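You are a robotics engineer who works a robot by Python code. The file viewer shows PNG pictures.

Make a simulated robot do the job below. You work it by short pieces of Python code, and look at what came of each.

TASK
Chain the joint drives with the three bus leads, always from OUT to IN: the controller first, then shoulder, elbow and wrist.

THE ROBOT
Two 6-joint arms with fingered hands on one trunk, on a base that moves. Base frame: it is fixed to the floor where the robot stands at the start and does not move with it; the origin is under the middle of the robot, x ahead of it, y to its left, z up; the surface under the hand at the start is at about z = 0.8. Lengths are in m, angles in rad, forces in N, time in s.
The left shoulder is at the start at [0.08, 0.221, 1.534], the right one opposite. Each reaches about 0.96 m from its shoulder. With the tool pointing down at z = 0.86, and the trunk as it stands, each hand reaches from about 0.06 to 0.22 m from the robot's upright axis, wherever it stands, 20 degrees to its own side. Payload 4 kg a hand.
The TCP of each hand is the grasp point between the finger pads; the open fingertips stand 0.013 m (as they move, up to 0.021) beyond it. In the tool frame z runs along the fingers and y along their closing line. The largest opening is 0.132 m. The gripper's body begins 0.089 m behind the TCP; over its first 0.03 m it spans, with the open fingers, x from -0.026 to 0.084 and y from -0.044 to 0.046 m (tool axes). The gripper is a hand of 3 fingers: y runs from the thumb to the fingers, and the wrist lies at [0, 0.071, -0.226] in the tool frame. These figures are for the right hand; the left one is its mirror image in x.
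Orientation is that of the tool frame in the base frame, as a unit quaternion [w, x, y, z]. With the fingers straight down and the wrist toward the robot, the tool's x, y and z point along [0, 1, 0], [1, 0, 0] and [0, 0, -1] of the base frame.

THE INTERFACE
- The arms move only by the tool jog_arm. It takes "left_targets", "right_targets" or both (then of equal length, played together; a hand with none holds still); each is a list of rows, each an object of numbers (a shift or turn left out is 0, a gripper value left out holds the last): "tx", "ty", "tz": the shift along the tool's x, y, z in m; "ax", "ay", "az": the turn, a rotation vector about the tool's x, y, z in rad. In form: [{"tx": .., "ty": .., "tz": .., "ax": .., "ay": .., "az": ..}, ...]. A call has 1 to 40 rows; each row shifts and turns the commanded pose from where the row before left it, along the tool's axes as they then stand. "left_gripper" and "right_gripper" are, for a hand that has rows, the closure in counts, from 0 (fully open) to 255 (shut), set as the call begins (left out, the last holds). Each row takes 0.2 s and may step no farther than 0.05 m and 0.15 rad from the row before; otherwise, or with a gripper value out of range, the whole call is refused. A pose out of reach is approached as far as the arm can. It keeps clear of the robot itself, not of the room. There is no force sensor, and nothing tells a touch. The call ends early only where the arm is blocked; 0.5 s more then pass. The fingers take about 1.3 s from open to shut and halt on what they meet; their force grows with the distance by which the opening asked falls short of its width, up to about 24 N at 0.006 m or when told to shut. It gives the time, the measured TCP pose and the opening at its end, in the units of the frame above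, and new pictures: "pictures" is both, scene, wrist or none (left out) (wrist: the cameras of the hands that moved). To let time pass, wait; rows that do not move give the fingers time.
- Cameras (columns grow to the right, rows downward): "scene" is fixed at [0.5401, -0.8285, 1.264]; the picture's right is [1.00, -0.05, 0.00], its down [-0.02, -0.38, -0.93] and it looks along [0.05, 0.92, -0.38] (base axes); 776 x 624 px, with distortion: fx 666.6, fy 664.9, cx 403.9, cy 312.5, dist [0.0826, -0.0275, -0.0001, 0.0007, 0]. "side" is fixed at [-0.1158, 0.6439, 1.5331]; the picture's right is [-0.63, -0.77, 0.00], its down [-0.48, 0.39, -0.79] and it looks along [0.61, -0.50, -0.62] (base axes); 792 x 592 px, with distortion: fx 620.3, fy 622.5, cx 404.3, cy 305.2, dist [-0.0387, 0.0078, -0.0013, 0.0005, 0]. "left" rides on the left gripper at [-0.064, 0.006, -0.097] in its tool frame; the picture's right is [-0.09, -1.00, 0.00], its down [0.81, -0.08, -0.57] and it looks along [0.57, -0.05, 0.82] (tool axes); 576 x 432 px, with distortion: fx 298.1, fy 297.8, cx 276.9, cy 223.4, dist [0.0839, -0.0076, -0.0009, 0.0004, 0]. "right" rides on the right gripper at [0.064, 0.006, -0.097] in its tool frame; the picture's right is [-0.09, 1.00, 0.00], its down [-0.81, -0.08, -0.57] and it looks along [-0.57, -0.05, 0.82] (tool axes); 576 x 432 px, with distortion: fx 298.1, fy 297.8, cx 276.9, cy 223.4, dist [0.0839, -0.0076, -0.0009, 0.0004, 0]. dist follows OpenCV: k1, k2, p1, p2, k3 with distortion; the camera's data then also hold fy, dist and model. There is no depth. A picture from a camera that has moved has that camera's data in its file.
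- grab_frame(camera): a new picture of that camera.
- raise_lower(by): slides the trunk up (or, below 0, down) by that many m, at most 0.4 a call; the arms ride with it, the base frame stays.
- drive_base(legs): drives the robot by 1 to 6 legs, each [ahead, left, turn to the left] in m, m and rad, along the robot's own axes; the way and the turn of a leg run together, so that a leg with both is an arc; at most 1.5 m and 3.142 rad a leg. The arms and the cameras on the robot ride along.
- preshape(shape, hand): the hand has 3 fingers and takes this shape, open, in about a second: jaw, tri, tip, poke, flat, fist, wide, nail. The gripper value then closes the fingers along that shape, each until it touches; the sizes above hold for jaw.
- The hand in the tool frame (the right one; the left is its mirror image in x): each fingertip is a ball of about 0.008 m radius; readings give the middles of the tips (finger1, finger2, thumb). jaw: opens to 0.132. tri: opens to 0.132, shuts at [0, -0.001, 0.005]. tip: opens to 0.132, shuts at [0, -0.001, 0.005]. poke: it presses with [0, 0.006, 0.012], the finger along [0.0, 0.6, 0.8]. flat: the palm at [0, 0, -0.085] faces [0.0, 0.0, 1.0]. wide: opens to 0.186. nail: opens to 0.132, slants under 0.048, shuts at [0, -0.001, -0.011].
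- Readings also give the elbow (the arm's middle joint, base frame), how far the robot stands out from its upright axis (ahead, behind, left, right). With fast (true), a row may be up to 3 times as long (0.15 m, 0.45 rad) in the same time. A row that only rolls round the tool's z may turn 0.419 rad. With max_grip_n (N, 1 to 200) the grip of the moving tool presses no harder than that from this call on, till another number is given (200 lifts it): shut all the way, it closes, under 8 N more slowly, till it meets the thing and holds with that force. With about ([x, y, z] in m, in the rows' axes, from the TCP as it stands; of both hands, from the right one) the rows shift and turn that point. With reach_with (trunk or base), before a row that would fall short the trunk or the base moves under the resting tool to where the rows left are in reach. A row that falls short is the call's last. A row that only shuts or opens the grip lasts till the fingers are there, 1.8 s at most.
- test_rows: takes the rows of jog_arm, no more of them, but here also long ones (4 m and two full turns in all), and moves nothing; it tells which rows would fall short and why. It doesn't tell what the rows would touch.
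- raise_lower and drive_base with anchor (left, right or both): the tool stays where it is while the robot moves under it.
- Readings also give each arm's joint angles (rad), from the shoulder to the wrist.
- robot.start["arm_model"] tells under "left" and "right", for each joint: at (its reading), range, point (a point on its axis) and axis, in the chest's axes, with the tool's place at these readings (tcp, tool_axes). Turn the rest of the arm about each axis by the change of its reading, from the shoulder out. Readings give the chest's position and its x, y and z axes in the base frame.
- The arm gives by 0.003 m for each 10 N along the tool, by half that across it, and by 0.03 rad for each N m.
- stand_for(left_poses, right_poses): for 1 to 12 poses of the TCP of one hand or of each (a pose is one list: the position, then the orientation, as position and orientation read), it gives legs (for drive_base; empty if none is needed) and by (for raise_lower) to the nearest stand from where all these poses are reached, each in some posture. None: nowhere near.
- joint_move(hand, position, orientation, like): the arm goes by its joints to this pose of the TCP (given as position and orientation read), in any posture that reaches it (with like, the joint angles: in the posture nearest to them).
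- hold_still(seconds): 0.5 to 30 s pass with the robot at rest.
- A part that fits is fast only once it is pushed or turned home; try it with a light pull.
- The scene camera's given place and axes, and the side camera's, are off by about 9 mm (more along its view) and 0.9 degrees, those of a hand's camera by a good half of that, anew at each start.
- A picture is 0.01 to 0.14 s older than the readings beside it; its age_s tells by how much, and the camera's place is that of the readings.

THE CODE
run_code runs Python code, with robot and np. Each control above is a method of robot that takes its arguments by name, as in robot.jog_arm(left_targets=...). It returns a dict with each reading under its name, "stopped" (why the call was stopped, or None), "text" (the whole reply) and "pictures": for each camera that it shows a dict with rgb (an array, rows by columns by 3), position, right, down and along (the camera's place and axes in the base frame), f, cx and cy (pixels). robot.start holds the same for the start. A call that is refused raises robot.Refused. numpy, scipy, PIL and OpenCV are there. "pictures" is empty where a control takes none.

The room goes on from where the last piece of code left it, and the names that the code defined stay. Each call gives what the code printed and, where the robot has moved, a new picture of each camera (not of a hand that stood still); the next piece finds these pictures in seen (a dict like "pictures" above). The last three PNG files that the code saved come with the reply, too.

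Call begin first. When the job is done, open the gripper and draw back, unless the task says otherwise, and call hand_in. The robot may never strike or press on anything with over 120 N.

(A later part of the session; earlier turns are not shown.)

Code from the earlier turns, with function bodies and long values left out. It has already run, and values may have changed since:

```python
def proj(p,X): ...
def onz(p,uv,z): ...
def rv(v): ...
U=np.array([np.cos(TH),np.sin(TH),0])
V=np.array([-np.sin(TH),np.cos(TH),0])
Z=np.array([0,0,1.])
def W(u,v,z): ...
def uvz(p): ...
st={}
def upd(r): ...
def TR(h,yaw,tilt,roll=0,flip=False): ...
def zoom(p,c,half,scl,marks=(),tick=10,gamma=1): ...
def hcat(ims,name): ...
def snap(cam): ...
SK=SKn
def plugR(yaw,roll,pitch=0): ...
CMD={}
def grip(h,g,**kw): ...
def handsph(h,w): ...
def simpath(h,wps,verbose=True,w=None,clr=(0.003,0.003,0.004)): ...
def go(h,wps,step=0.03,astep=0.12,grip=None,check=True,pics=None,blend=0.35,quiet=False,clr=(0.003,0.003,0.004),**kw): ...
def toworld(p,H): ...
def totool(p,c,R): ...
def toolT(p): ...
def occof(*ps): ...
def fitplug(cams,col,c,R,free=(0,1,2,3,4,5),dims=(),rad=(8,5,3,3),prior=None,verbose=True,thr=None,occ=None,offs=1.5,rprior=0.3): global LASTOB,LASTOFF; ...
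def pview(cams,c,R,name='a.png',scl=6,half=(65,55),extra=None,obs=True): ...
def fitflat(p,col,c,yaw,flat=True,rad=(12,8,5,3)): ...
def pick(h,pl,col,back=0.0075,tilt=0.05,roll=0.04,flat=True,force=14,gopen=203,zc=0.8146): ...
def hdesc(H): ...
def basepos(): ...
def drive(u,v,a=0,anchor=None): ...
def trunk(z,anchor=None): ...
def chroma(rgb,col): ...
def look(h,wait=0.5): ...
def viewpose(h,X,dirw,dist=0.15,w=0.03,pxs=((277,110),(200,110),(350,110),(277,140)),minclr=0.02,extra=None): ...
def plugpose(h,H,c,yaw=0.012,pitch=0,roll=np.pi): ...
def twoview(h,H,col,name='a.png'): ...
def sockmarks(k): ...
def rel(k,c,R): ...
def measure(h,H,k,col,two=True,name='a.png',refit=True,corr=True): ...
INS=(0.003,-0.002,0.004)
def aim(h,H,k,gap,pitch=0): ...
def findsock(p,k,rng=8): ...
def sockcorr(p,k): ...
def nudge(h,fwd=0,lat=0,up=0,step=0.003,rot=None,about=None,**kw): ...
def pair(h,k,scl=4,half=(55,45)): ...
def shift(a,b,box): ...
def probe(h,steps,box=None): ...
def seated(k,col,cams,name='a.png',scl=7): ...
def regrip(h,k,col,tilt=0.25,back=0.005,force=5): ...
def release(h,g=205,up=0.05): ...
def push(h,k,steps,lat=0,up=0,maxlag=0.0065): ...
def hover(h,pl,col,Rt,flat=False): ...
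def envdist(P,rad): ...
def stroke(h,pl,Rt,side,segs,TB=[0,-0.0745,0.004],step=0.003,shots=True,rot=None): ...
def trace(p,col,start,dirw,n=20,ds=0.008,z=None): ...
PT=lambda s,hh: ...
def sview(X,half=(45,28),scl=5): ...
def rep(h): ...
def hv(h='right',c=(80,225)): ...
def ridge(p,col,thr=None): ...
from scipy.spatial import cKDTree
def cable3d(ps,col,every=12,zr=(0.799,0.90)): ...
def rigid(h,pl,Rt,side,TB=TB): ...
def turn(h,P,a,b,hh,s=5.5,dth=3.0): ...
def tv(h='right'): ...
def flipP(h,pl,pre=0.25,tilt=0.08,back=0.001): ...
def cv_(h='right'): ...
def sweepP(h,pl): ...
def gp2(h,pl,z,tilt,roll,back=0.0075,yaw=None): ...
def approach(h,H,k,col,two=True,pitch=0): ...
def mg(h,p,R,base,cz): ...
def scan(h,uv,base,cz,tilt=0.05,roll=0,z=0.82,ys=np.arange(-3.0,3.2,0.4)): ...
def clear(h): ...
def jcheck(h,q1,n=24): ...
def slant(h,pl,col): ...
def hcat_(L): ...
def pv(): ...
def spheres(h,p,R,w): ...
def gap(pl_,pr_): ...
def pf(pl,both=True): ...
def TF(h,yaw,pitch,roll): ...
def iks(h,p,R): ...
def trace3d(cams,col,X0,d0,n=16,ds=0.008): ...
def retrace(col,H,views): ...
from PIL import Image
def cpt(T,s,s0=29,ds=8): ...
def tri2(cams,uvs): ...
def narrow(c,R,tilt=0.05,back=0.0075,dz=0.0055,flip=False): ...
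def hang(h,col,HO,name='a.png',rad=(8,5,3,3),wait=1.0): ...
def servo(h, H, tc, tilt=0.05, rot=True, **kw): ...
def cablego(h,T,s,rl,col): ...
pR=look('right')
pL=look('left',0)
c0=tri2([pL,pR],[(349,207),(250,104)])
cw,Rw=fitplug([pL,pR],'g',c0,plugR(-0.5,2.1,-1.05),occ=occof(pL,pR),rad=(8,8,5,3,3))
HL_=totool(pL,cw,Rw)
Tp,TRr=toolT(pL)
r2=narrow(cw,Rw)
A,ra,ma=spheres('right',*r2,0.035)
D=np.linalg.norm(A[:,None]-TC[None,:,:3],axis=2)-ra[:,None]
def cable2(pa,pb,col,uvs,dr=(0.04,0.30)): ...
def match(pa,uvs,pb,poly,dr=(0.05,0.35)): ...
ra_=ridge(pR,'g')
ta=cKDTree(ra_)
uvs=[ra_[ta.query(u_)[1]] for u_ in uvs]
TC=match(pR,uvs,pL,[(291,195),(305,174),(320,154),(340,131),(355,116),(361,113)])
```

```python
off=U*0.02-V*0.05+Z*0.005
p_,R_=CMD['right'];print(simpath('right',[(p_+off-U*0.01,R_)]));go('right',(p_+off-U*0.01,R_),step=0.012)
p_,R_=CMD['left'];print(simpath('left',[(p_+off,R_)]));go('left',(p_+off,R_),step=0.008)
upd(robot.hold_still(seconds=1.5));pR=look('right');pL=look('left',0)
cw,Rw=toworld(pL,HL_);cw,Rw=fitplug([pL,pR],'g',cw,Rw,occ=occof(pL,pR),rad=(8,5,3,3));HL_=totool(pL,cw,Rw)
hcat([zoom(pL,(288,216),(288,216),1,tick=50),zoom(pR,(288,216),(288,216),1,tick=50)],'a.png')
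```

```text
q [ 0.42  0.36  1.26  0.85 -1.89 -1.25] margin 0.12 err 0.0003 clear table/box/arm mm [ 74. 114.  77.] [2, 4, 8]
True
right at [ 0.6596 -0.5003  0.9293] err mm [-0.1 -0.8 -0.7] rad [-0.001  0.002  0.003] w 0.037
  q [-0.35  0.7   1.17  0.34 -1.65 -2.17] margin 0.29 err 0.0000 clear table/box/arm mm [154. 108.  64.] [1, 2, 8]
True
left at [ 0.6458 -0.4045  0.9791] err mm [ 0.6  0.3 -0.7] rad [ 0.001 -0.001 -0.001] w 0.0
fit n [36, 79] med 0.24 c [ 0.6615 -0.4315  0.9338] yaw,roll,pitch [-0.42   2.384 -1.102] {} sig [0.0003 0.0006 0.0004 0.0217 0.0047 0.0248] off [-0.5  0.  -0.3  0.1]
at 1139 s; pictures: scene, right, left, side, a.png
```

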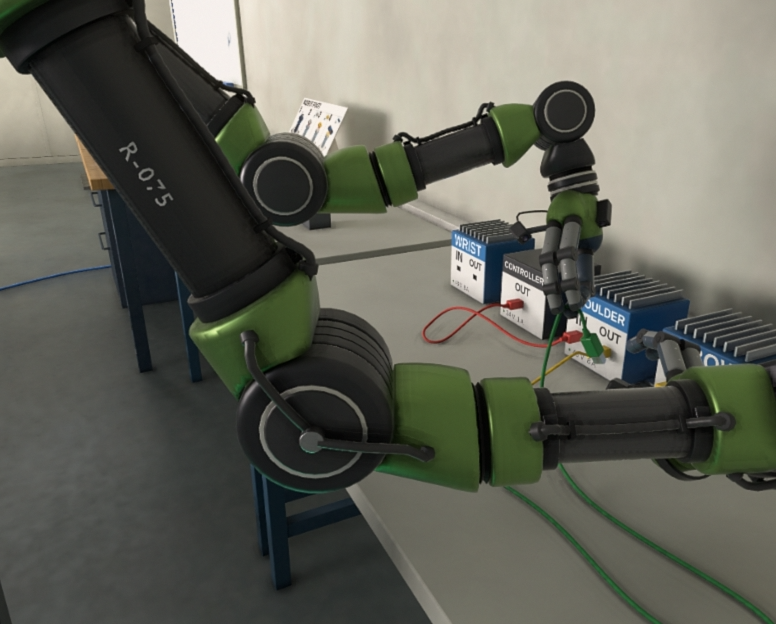

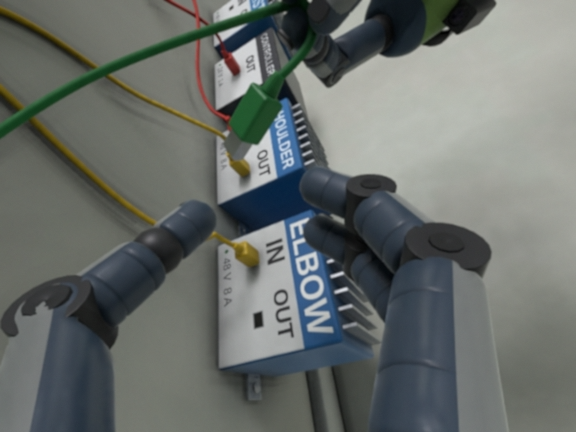

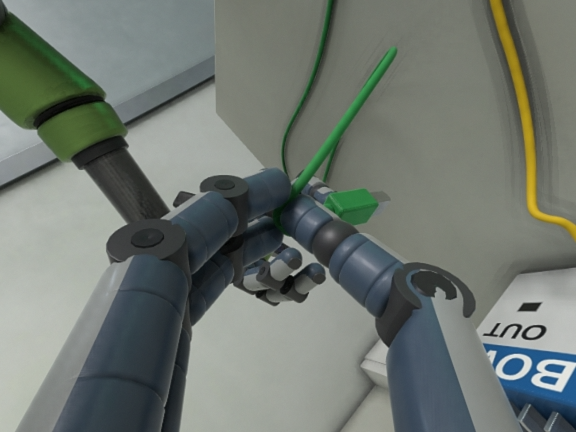

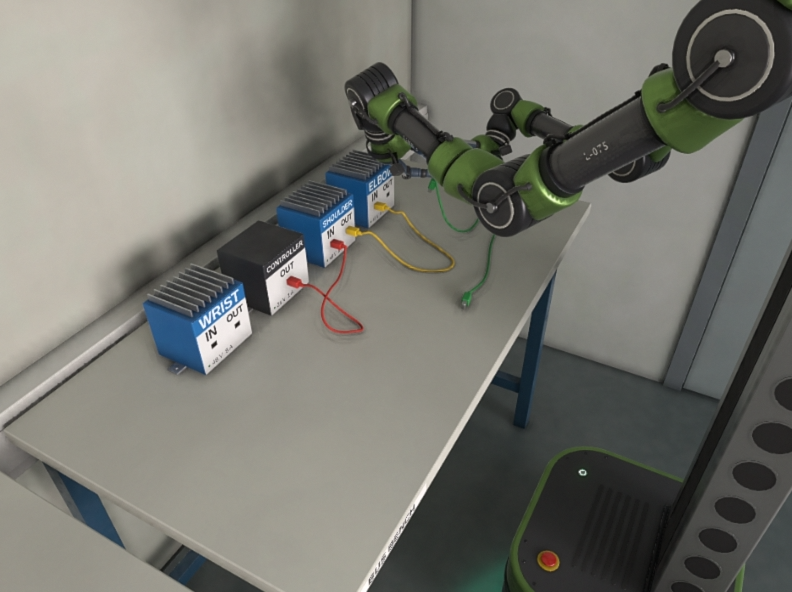

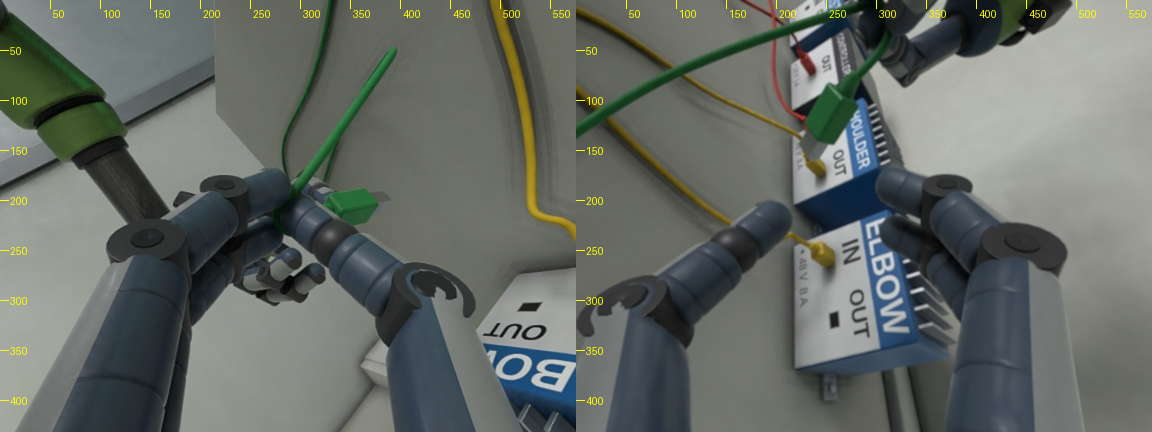

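```python
uvs=[(260,12),(230,22),(200,33),(160,46),(120,64),(80,84),(40,106),(5,130)]
ra_=ridge(pR,'g');ta=cKDTree(ra_);uvs=[ra_[ta.query(u_)[1]] for u_ in uvs]
TC=match(pR,uvs,pL,[(291,197),(312,165),(340,126),(370,83),(390,52)])
r2=narrow(cw,Rw);print(iks('right',*r2),uvz(r2[1][:,2]))
print(np.round(np.c_[uvz(TC[:,:3]),TC[:,3]],3));print('cable in right tool',np.round((TC[:,:3]-r2[0])@r2[1]*1000))
pre=(r2[0]-r2[1][:,2]*0.04,r2[1]);print(uvz(pre[0]))
mid=(W(0.635,-0.475,0.925),TF('right',-0.45,-0.8,2.0))
print(simpath('right',[mid,pre,r2]))
```

```text
[[0.2, -0.07, 1.47, 1.65, -1.24, -0.62]] [0.8914 0.3539 0.2833]
[[ 0.638 -0.395  0.955  0.219]
 [ 0.634 -0.394  0.94   0.179]
 [ 0.629 -0.396  0.924  0.423]
 [ 0.624 -0.397  0.903  0.285]
 [ 0.618 -0.403  0.881  0.163]
 [ 0.612 -0.412  0.862  0.351]
 [ 0.607 -0.425  0.846  0.762]
 [ 0.604 -0.437  0.832  0.104]]
cable in right tool [[ 28. -33.   3.]
 [ 16. -40.  -4.]
 [  2. -44. -13.]
 [-15. -51. -24.]
 [-33. -54. -38.]
 [-50. -53. -52.]
 [-66. -47. -65.]
 [-79. -42. -76.]]
[ 0.6179 -0.4462  0.9276]
  q [ 0.42  0.12  1.27  1.36 -1.69 -0.96] margin 0.13 err 0.0000 clear table/box/arm mm [ 51. 116.  56.] [16, 4, 8]
  q [ 0.27 -0.15  1.51  1.64 -1.3  -0.65] margin 0.13 err 0.0000 clear table/box/arm mm [ 33. 140.  44.] [17, 4, 0]
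  q [ 0.2  -0.07  1.47  1.65 -1.24 -0.62] margin 0.13 err 0.0003 clear table/box/arm mm [ 37. 125.  20.] [17, 4, 0]
True
at 1139 s; pictures: none, as the robot has not moved
```

```python
go('right',[mid,pre],step=0.012,astep=0.06,grip=203)
HR,HL_,pR=hang('right','g',HL_,rad=(10,8,5,3,3),wait=1.5)
servo('right',HR,[-0.0075,-0.0005,0.024],step=0.007,astep=0.03)
HR,HL_,pR=hang('right','g',HL_)
```

```text
right at [ 0.6182 -0.4457  0.9273] err mm [ 0.3  0.5 -0.3] rad [ 0.002 -0.001 -0.002] w 0.0267
fit n [35, 67] med 0.17 c [ 0.6612 -0.431   0.9342] yaw,roll,pitch [-0.437  2.332 -1.082] {} sig [0.0004 0.0005 0.0005 0.0111 0.0093 0.0193] off [-0.2  0.3 -0.2  0.4]
in hand c [-7.7  1.3 45. ] axis [-0.998  0.015  0.056] wide [0.018 0.999 0.039]
servo dp [-0.3  2.6 21. ] dR [ 0.04   0.006 -0.018]
right at [ 0.6388 -0.4419  0.9339] err mm [ 1.3 -0.9 -0.1] rad [0.002 0.002 0.002] w 0.0267
fit n [35, 72] med 0.18 c [ 0.6612 -0.4324  0.9333] yaw,roll,pitch [-0.426  2.327 -1.077] {} sig [0.0004 0.0005 0.0004 0.0108 0.0087 0.0128] off [0.1 0.4 0.  0.4]
in hand c [-7.1 -1.5 23.3] axis [-0.998  0.008  0.06 ] wide [0.009 1.    0.011]
at 1148 s; pictures: scene, right, side, a.png
```

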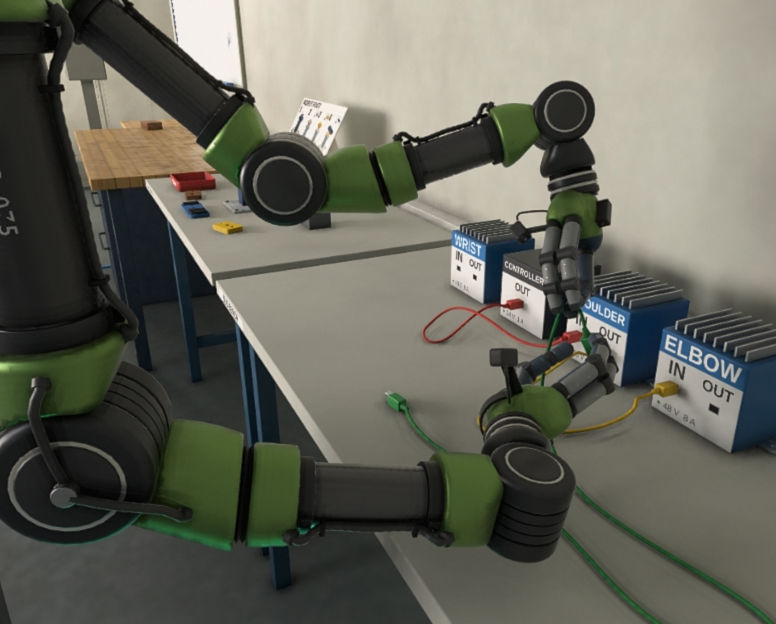

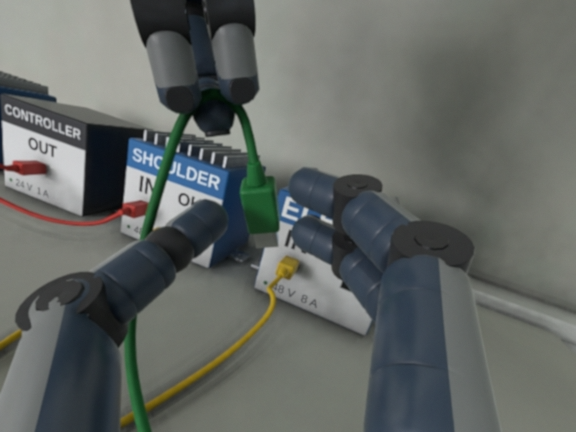

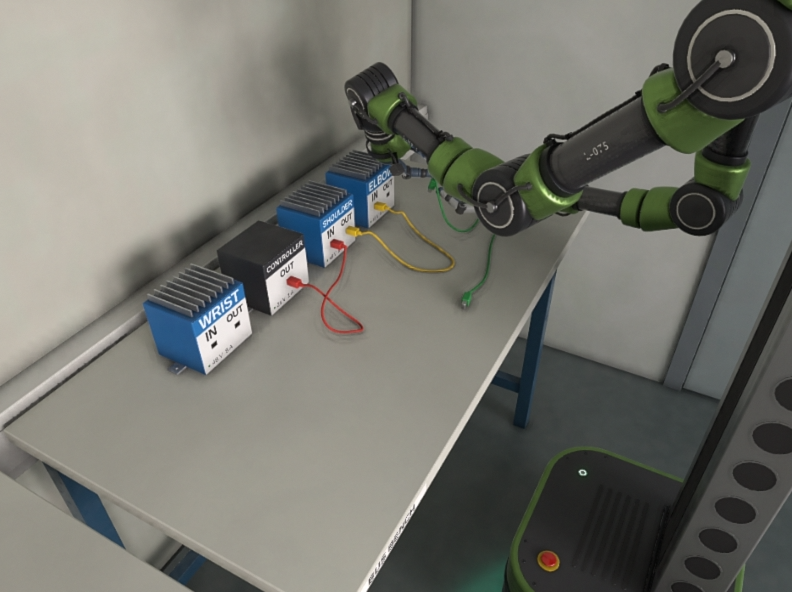

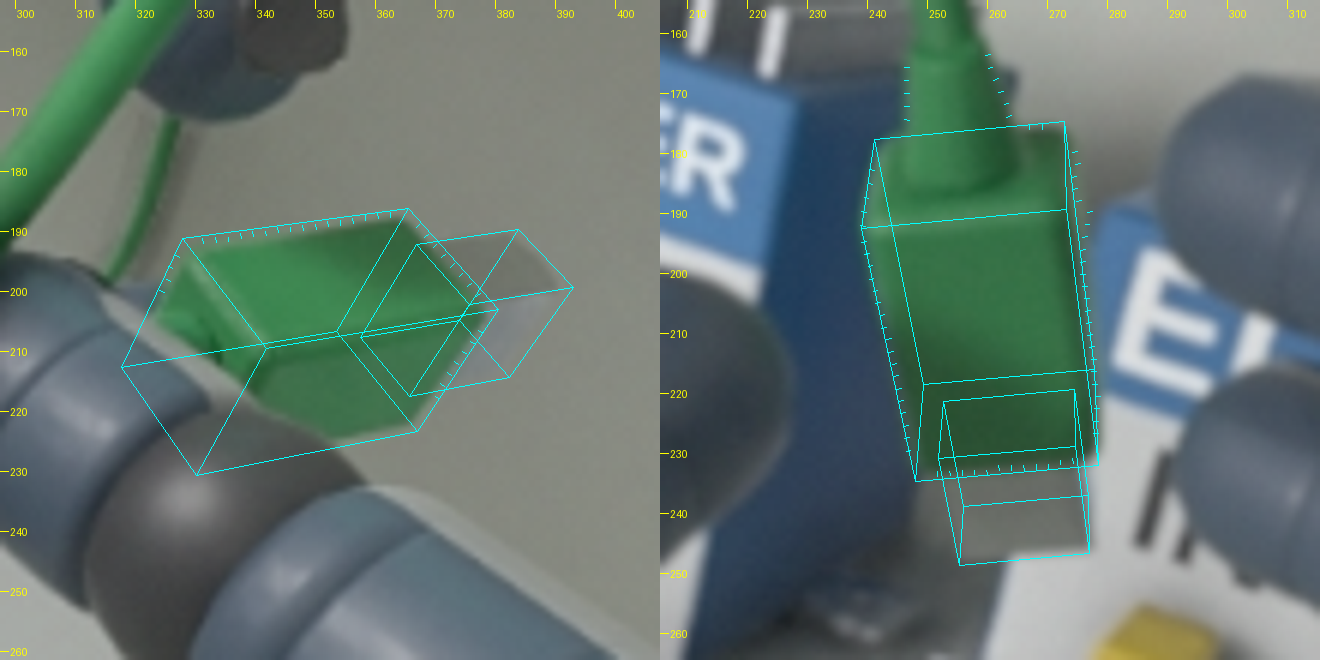

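```python
servo('right',HR,[-0.0072,-0.0005,0.006],step=0.005,astep=0.03)
HR,HL_,pR=hang('right','g',HL_)
if np.linalg.norm(HR[0]-[-0.0072,-0.0005,0.006])>0.001:
    servo('right',HR,[-0.0072,-0.0005,0.006],rot=False,step=0.002);HR,HL_,pR=hang('right','g',HL_)
```

```text
servo dp [ 0.1 -1.  17.2] dR [ 0.011  0.01  -0.009]
right at [ 0.6515 -0.4328  0.9387] err mm [-0.8  0.6  0.3] rad [-0.003  0.003 -0.001] w 0.0267
fit n [25, 78] med 0.19 c [ 0.6613 -0.4305  0.935 ] yaw,roll,pitch [-0.424  2.317 -1.087] {} sig [0.0004 0.0004 0.0004 0.0109 0.0094 0.0117] off [ 0.2 -0.2 -0.  -0. ]
in hand c [-7.5 -0.2  6.5] axis [-0.999 -0.015  0.045] wide [-0.015  1.     0.014]
at 1150 s; pictures: scene, right, side, a.png
```

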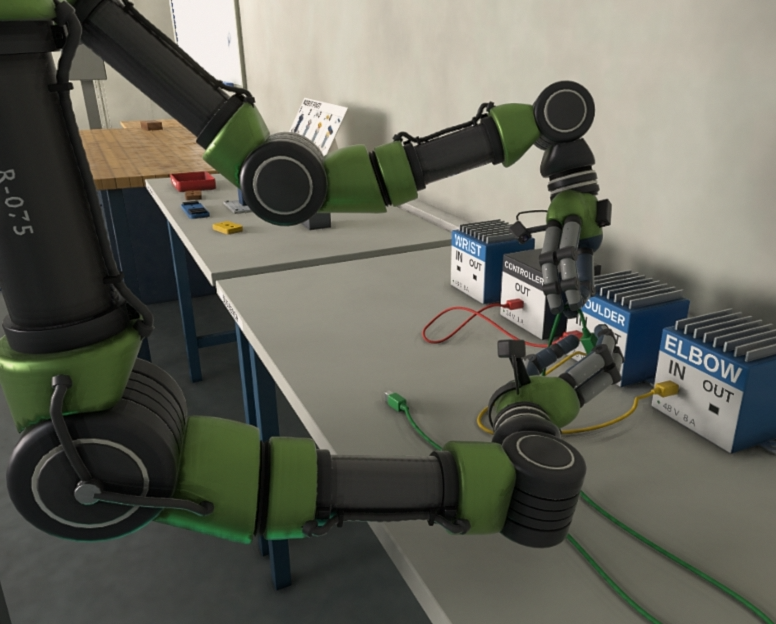

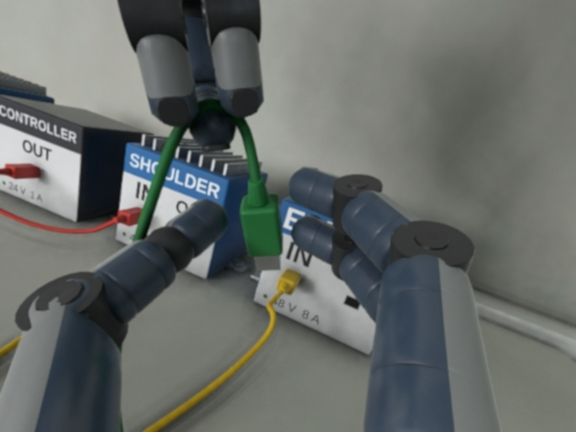

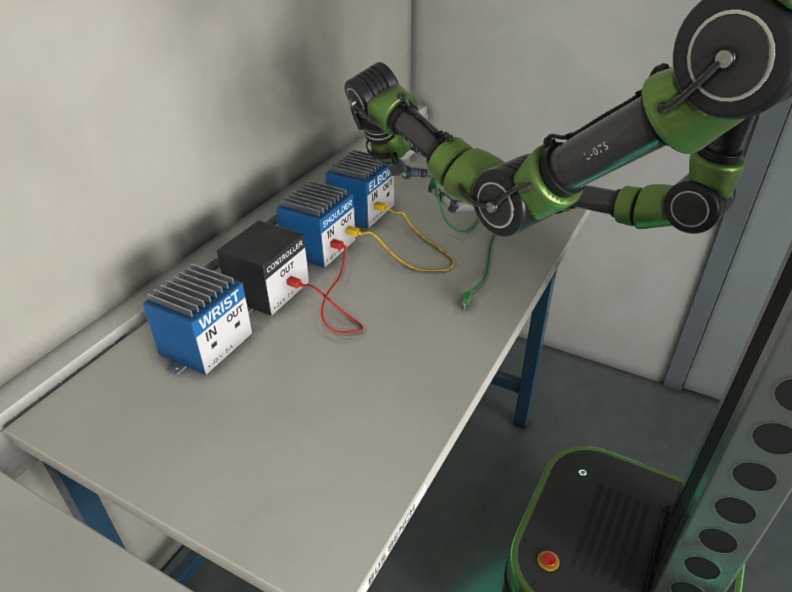

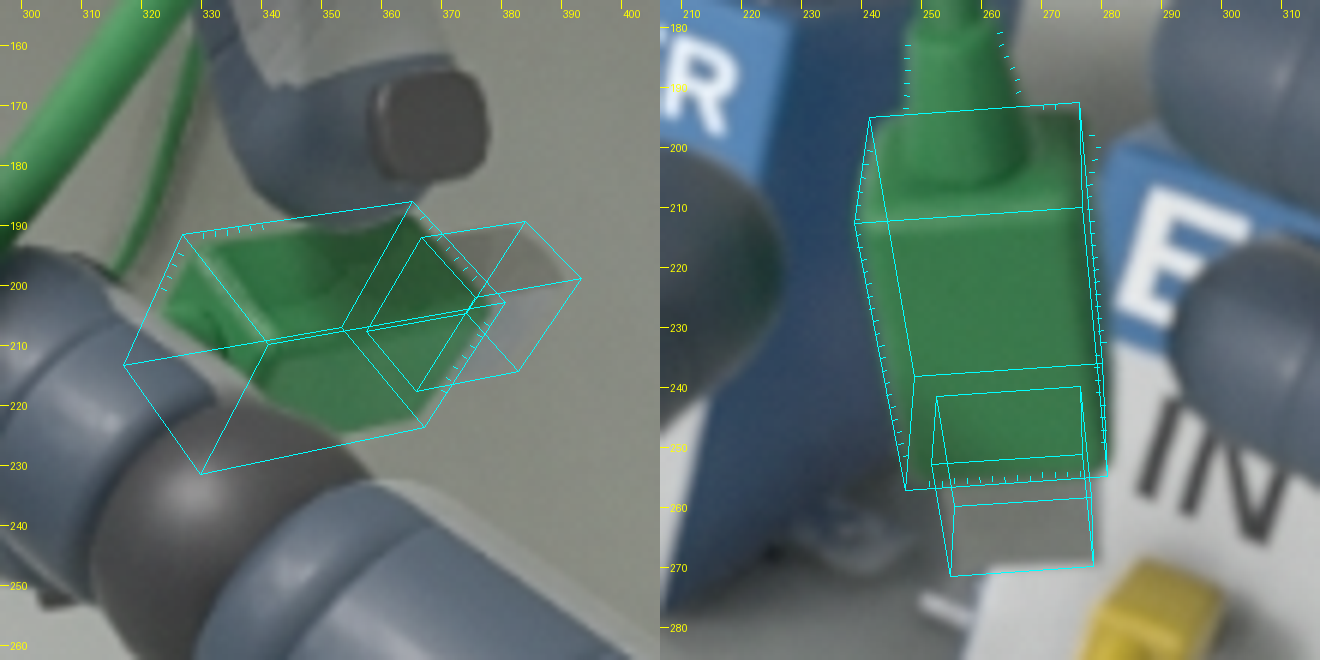

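```python
ims=[cv_('right')]
grip('right',213);ims.append(cv_('right'))
grip('right',255,max_grip_n=6);upd(robot.hold_still(seconds=0.6));ims.append(cv_('right'))
grip('right',255,max_grip_n=14);upd(robot.hold_still(seconds=0.6));ims.append(cv_('right'))
hcat(ims,'b.png')
HR,HL_,pR=hang('right','g',HL_,wait=0.5)
grip('left',205,max_grip_n=14);grip('left',150);upd(robot.hold_still(seconds=0.6))
p_,R_=CMD['left']
go('left',(p_-R_[:,2]*0.06,R_),step=0.012)
hcat([Image.fromarray(snap('left')['rgb']),Image.fromarray(snap('right')['rgb'])],'c.png')
```

```text
grip 213 w 0.0209 [[0.0118, 0.0185, 0.005], [-0.012, 0.0191, 0.0061], [0.001, -0.0194, 0.0042]]
grip 255 w 0.0081 [[0.012, 0.012, 0.0056], [-0.0119, 0.0133, 0.0066], [-0.0006, -0.0145, 0.0039]]
grip 255 w 0.0093 [[0.012, 0.0109, 0.0053], [-0.0119, 0.0133, 0.0066], [-0.0007, -0.0129, 0.0047]]
fit n [20, 53] med 0.21 c [ 0.6624 -0.4292  0.9339] yaw,roll,pitch [-0.293  2.327 -1.158] {} sig [0.0006 0.0007 0.0006 0.0179 0.0176 0.0207] off [-2.8 -0.7  0.1  0.1]
in hand c [-8.8 -1.3  7.4] axis [-0.994 -0.106  0.031] wide [-0.101  0.987  0.123]
grip 205 w 0.027 [[-0.012, 0.0197, 0.0042], [0.0128, 0.0215, 0.0042], [0.0003, -0.0222, 0.0048]]
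grip 150 w 0.054 [[-0.0113, 0.0349, 0.0047], [0.0122, 0.0357, 0.005], [-0.0005, -0.0359, 0.0041]]
left at [ 0.6737 -0.37    1.0163] err mm [-1.5 -1.8 -0.3] rad [-0.002  0.     0.002] w 0.0543
at 1158 s; pictures: scene, right, left, side, b.png, a.png, c.png
```

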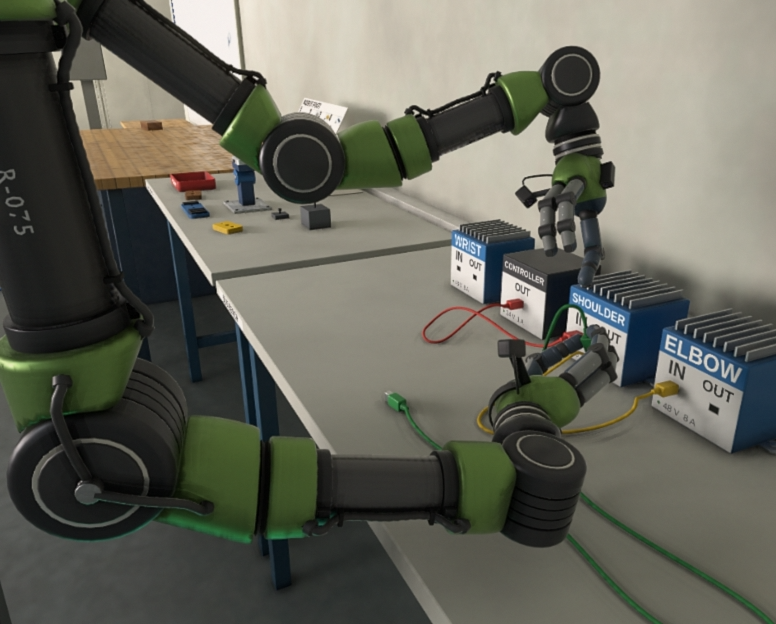

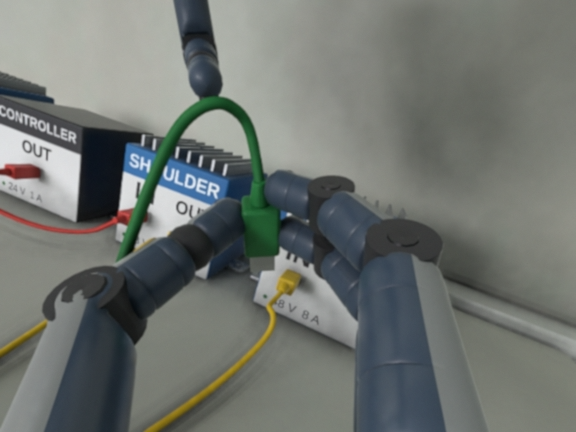

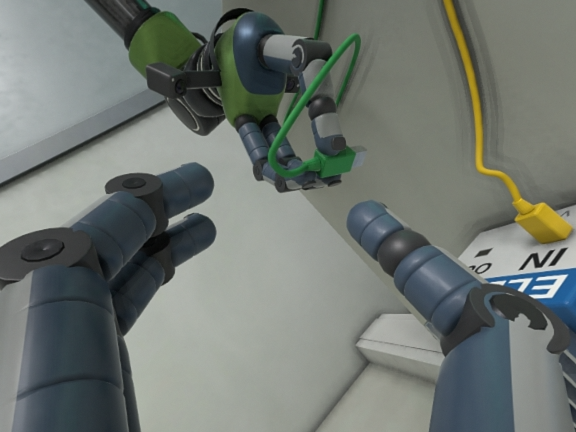

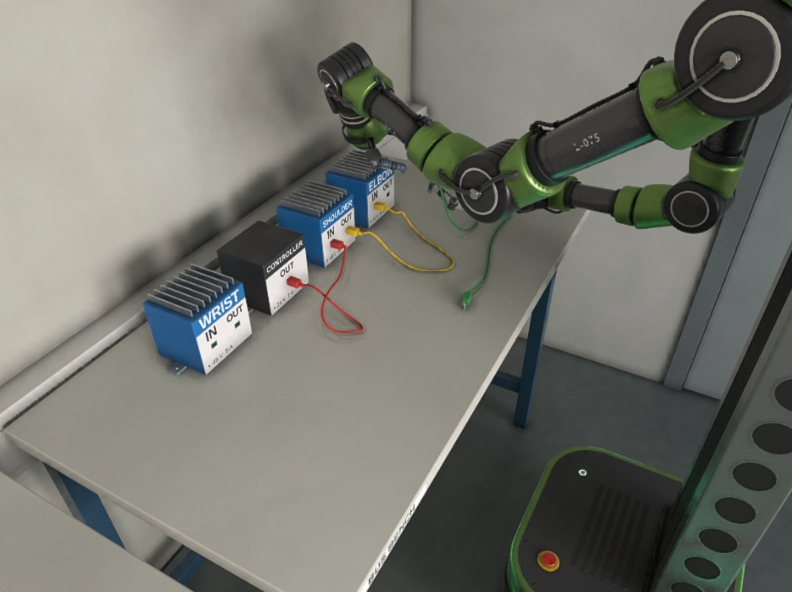

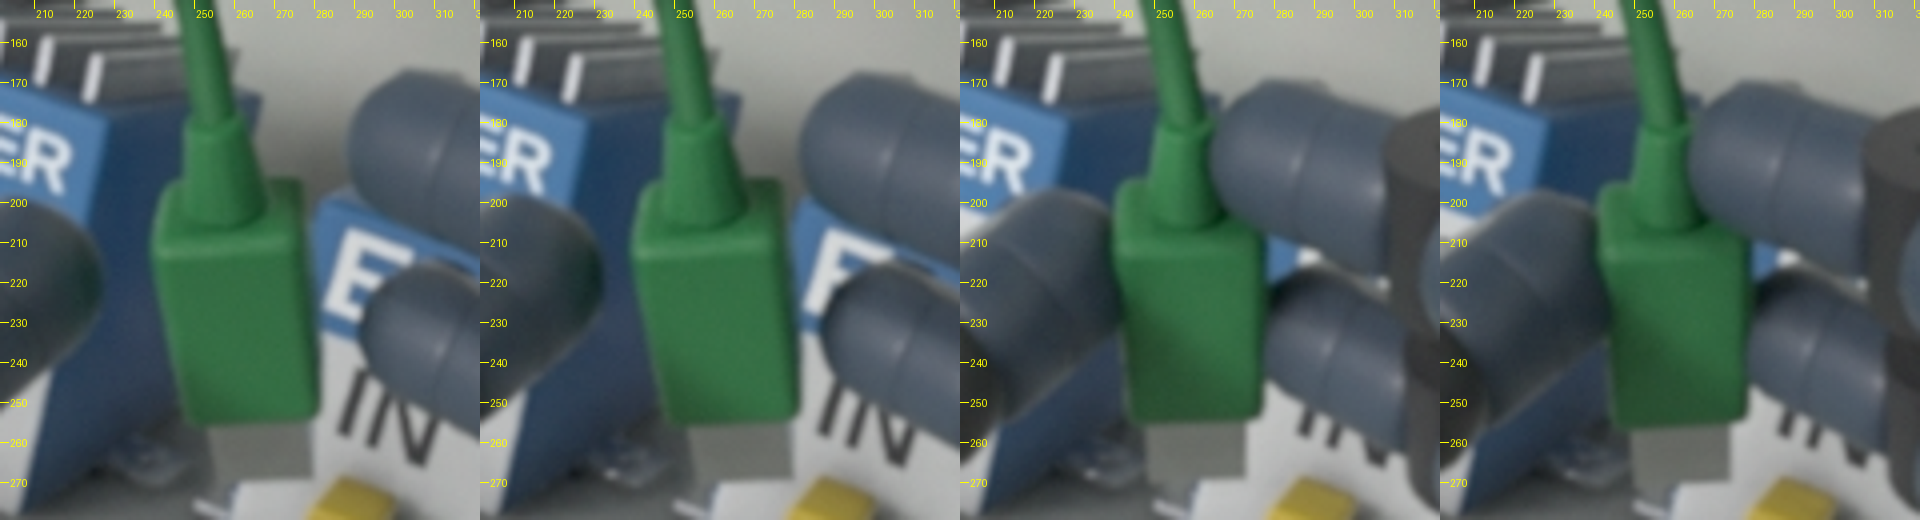

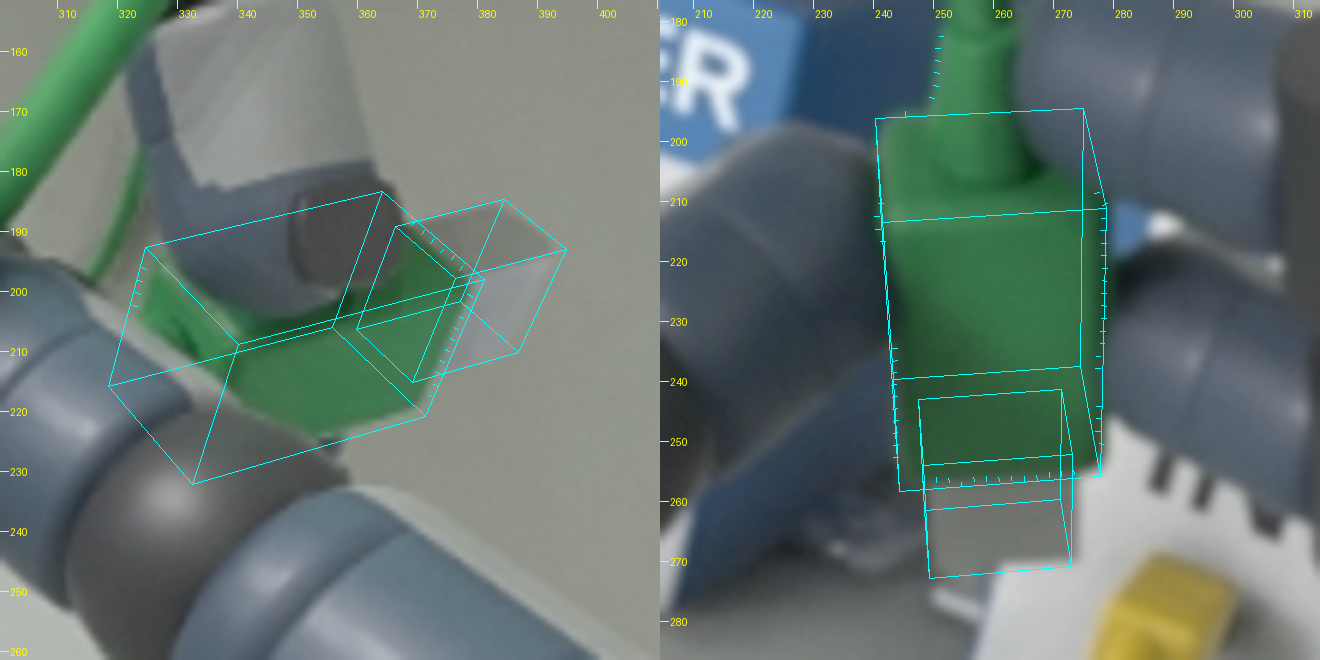

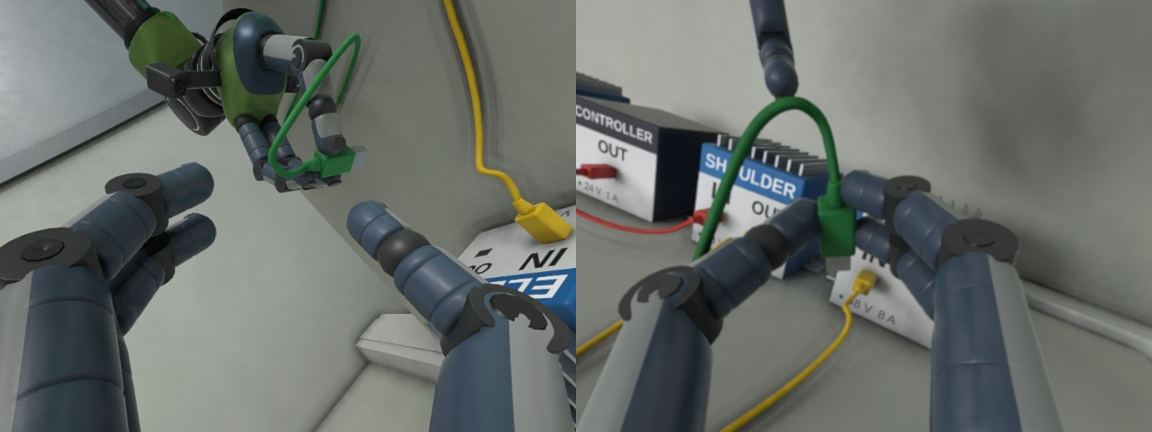

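```python
HR,pL,pR=twoview('right',HR,'g',name='b.png')
go('left',(W(0.64,-0.16,1.02),TR('left',-1.1,0.45,-0.1)),step=0.025,astep=0.08)
k='eOUT';v_=uvz(SK[k])[1]
wps=[(W(0.66,-0.445,0.925),TF('right',-0.42,-0.45,1.6)),(W(0.675,-0.46,0.905),TF('right',-0.25,-0.1,0.9)),(W(0.685,-0.48,0.89),TF('right',-0.05,0.05,0.3)),(W(0.69,v_,0.875),TR('right',0.05,0.05,0.0))]
if simpath('right',wps):
    ims=[]
    for w_ in wps:
        go('right',w_,step=0.012,astep=0.06,quiet=True);ims.append(zoom(snap('right'),(262,170),(120,130),2,gamma=0.8,tick=50))
    hcat(ims,'a.png');print(st['right_grip_width'])
```

```text
fit n [39, 52] med 0.26 c [ 0.6627 -0.4293  0.934 ] yaw,roll,pitch [-0.283  2.344 -1.156] {} sig [0.0006 0.0006 0.0005 0.0116 0.009  0.0255] off [-3.2 -0.4  0.   0.2]
in hand c [-8.8 -1.2  7.6] axis [-0.994 -0.107  0.035] wide [-0.102  0.988  0.116]
left at [ 0.6397 -0.1576  1.0212] err mm [-0.3  2.4  1.2] rad [ 0.     0.    -0.002] w 0.0543
  q [ 0.33  0.28  1.3   0.96 -1.77 -1.15] margin 0.23 err 0.0000 clear table/box/arm mm [ 53. 115. 233.] [17, 5, 1]
  q [ 0.16  0.43  1.41  0.22 -1.92 -1.4 ] margin 0.09 err 0.0000 clear table/box/arm mm [ 72.  99. 253.] [2, 5, 8]
  q [-0.05  0.46  1.44 -0.42 -1.87 -1.59] margin 0.09 err 0.0000 clear table/box/arm mm [ 72.  94. 252.] [0, 5, 17]
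  q [-0.16  0.47  1.35 -0.72 -1.8  -1.61] margin 0.09 err 0.0000 clear table/box/arm mm [ 59.  92. 191.] [8, 4, 17]
0.0095
at 1173 s; pictures: scene, right, left, side, b.png, a.png
```

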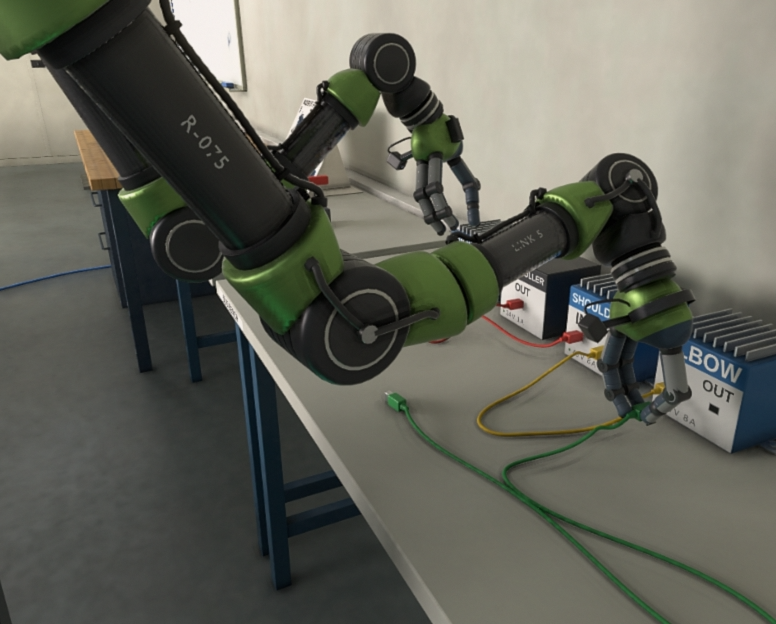

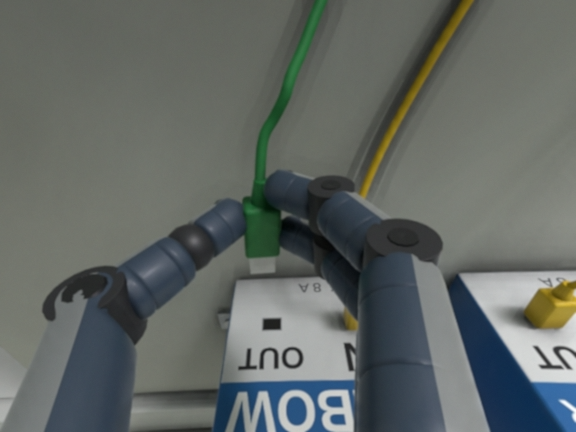

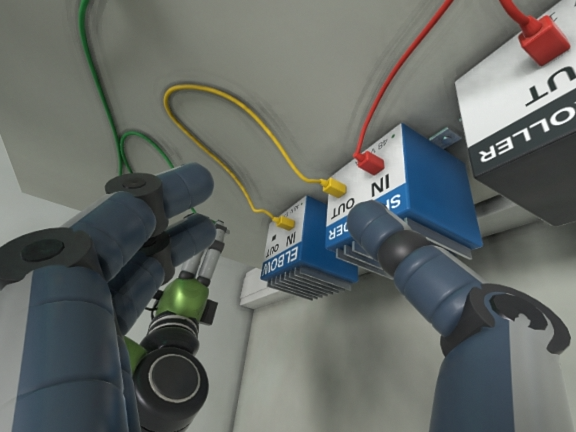

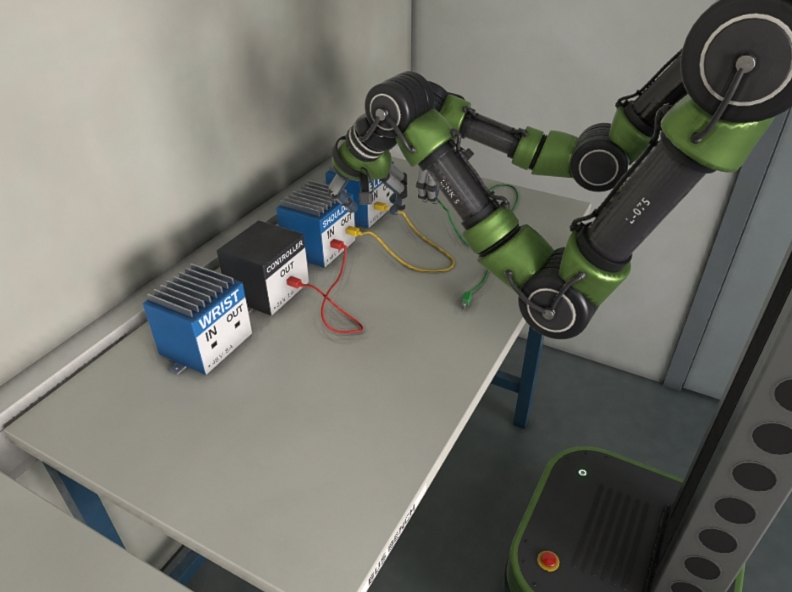

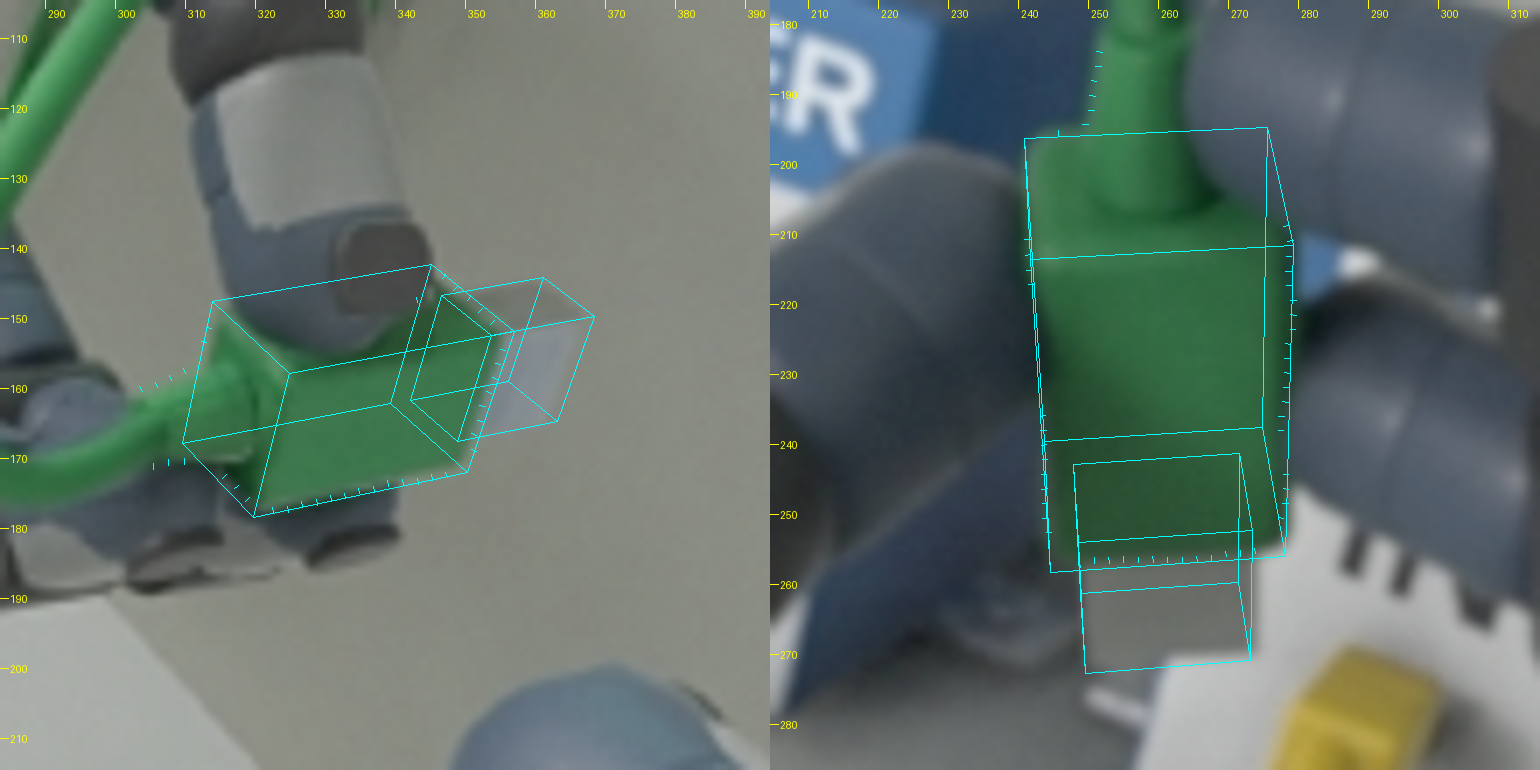

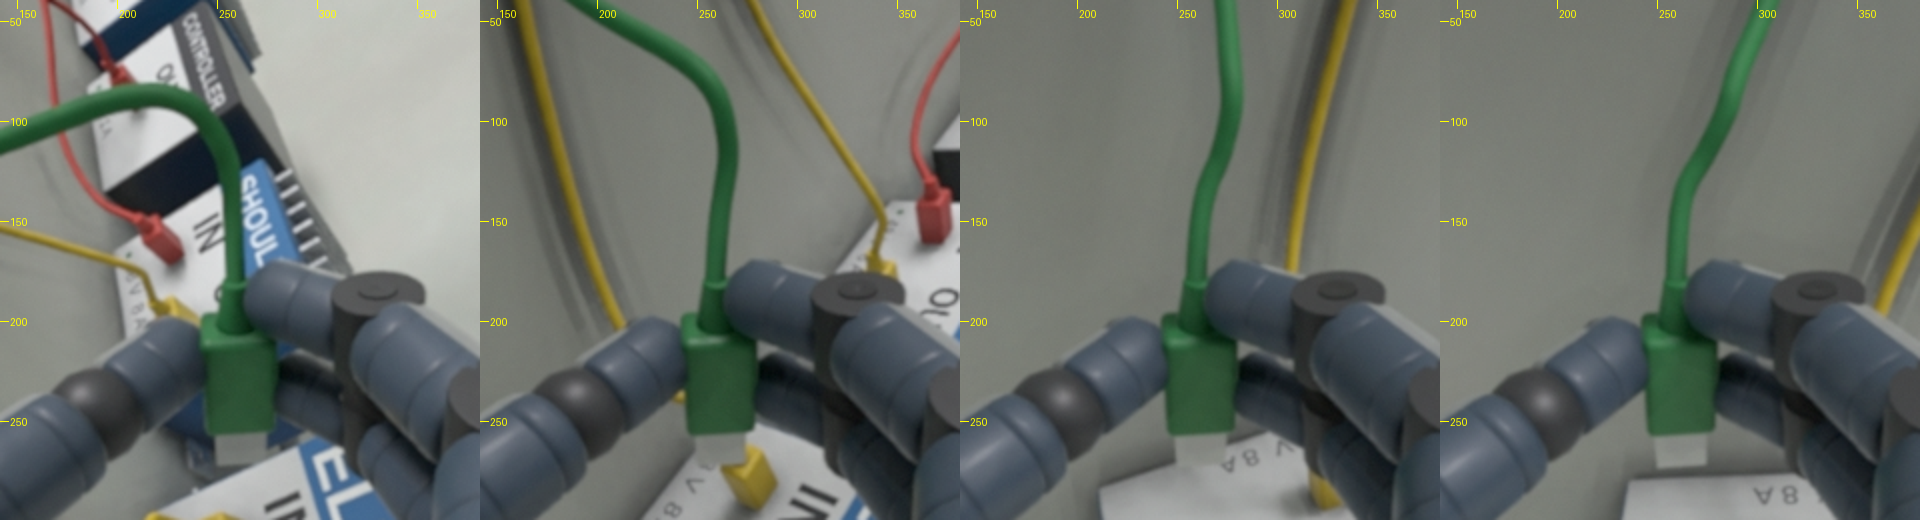

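```python
drive(0.06,v_+0.23,0,anchor='both');trunk(1.335,anchor='both')
HR=(HR[0],HR[1]@rv([np.pi,0,0])) if HR[1][1,1]>0 else HR
go('right',aim('right',HR,k,0.06,0),step=0.01,astep=0.04)
vw=(W(0.675,v_+0.11,0.885),TR('left',-1.5,0.55))
mid=(W(0.66,v_+0.17,0.93),TR('left',-1.4,0.55))
print(simpath('left',[mid,vw],w=0.132))
go('left',[mid,vw],grip=0,step=0.02)
HR,pL,pR=twoview('right',HR,'g')
print(simpath('right',[aim('right',HR,k,-0.014,0)],clr=INS))
```

```text
base [ 0.0609 -0.2658  0.004 ] chest z 1.37
chest z 1.3371
right at [ 0.7102 -0.4904  0.8547] err mm [1.2 0.6 2.5] rad [0.002 0.001 0.002] w 0.0098
  q [-0.38  0.29  1.78  0.01 -1.22 -2.39] margin 0.33 err 0.0002 clear table/box/arm mm [109.  58. 107.] [4, 0, 8]
  q [-0.46  0.37  1.53  0.03 -1.04 -2.41] margin 0.33 err 0.0003 clear table/box/arm mm [64. 49. 46.] [4, 0, 0]
True
left at [ 0.6739 -0.3817  0.8858] err mm [-1.1 -2.4  0.8] rad [ 0.003 -0.    -0.002] w 0.1316
fit n [9, 53] med 0.25 c [ 0.7182 -0.4887  0.8461] yaw,roll,pitch [-0.008  3.129  0.131] {} sig [0.0006 0.0004 0.0005 0.0278 0.0412 0.01  ] off [-0.9  0.   0.   0.3]
in hand c [-8.  -0.7  6.9] axis [-0.988 -0.113 -0.101] wide [ 0.126 -0.983 -0.131]
  q [-0.05  0.91  0.62 -0.56 -1.56 -1.67] margin 0.28 err 0.0002 clear table/box/arm mm [36. -7. 47.] [0, 7, 6]
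False
at 1181 s; pictures: scene, right, left, side, a.png
```

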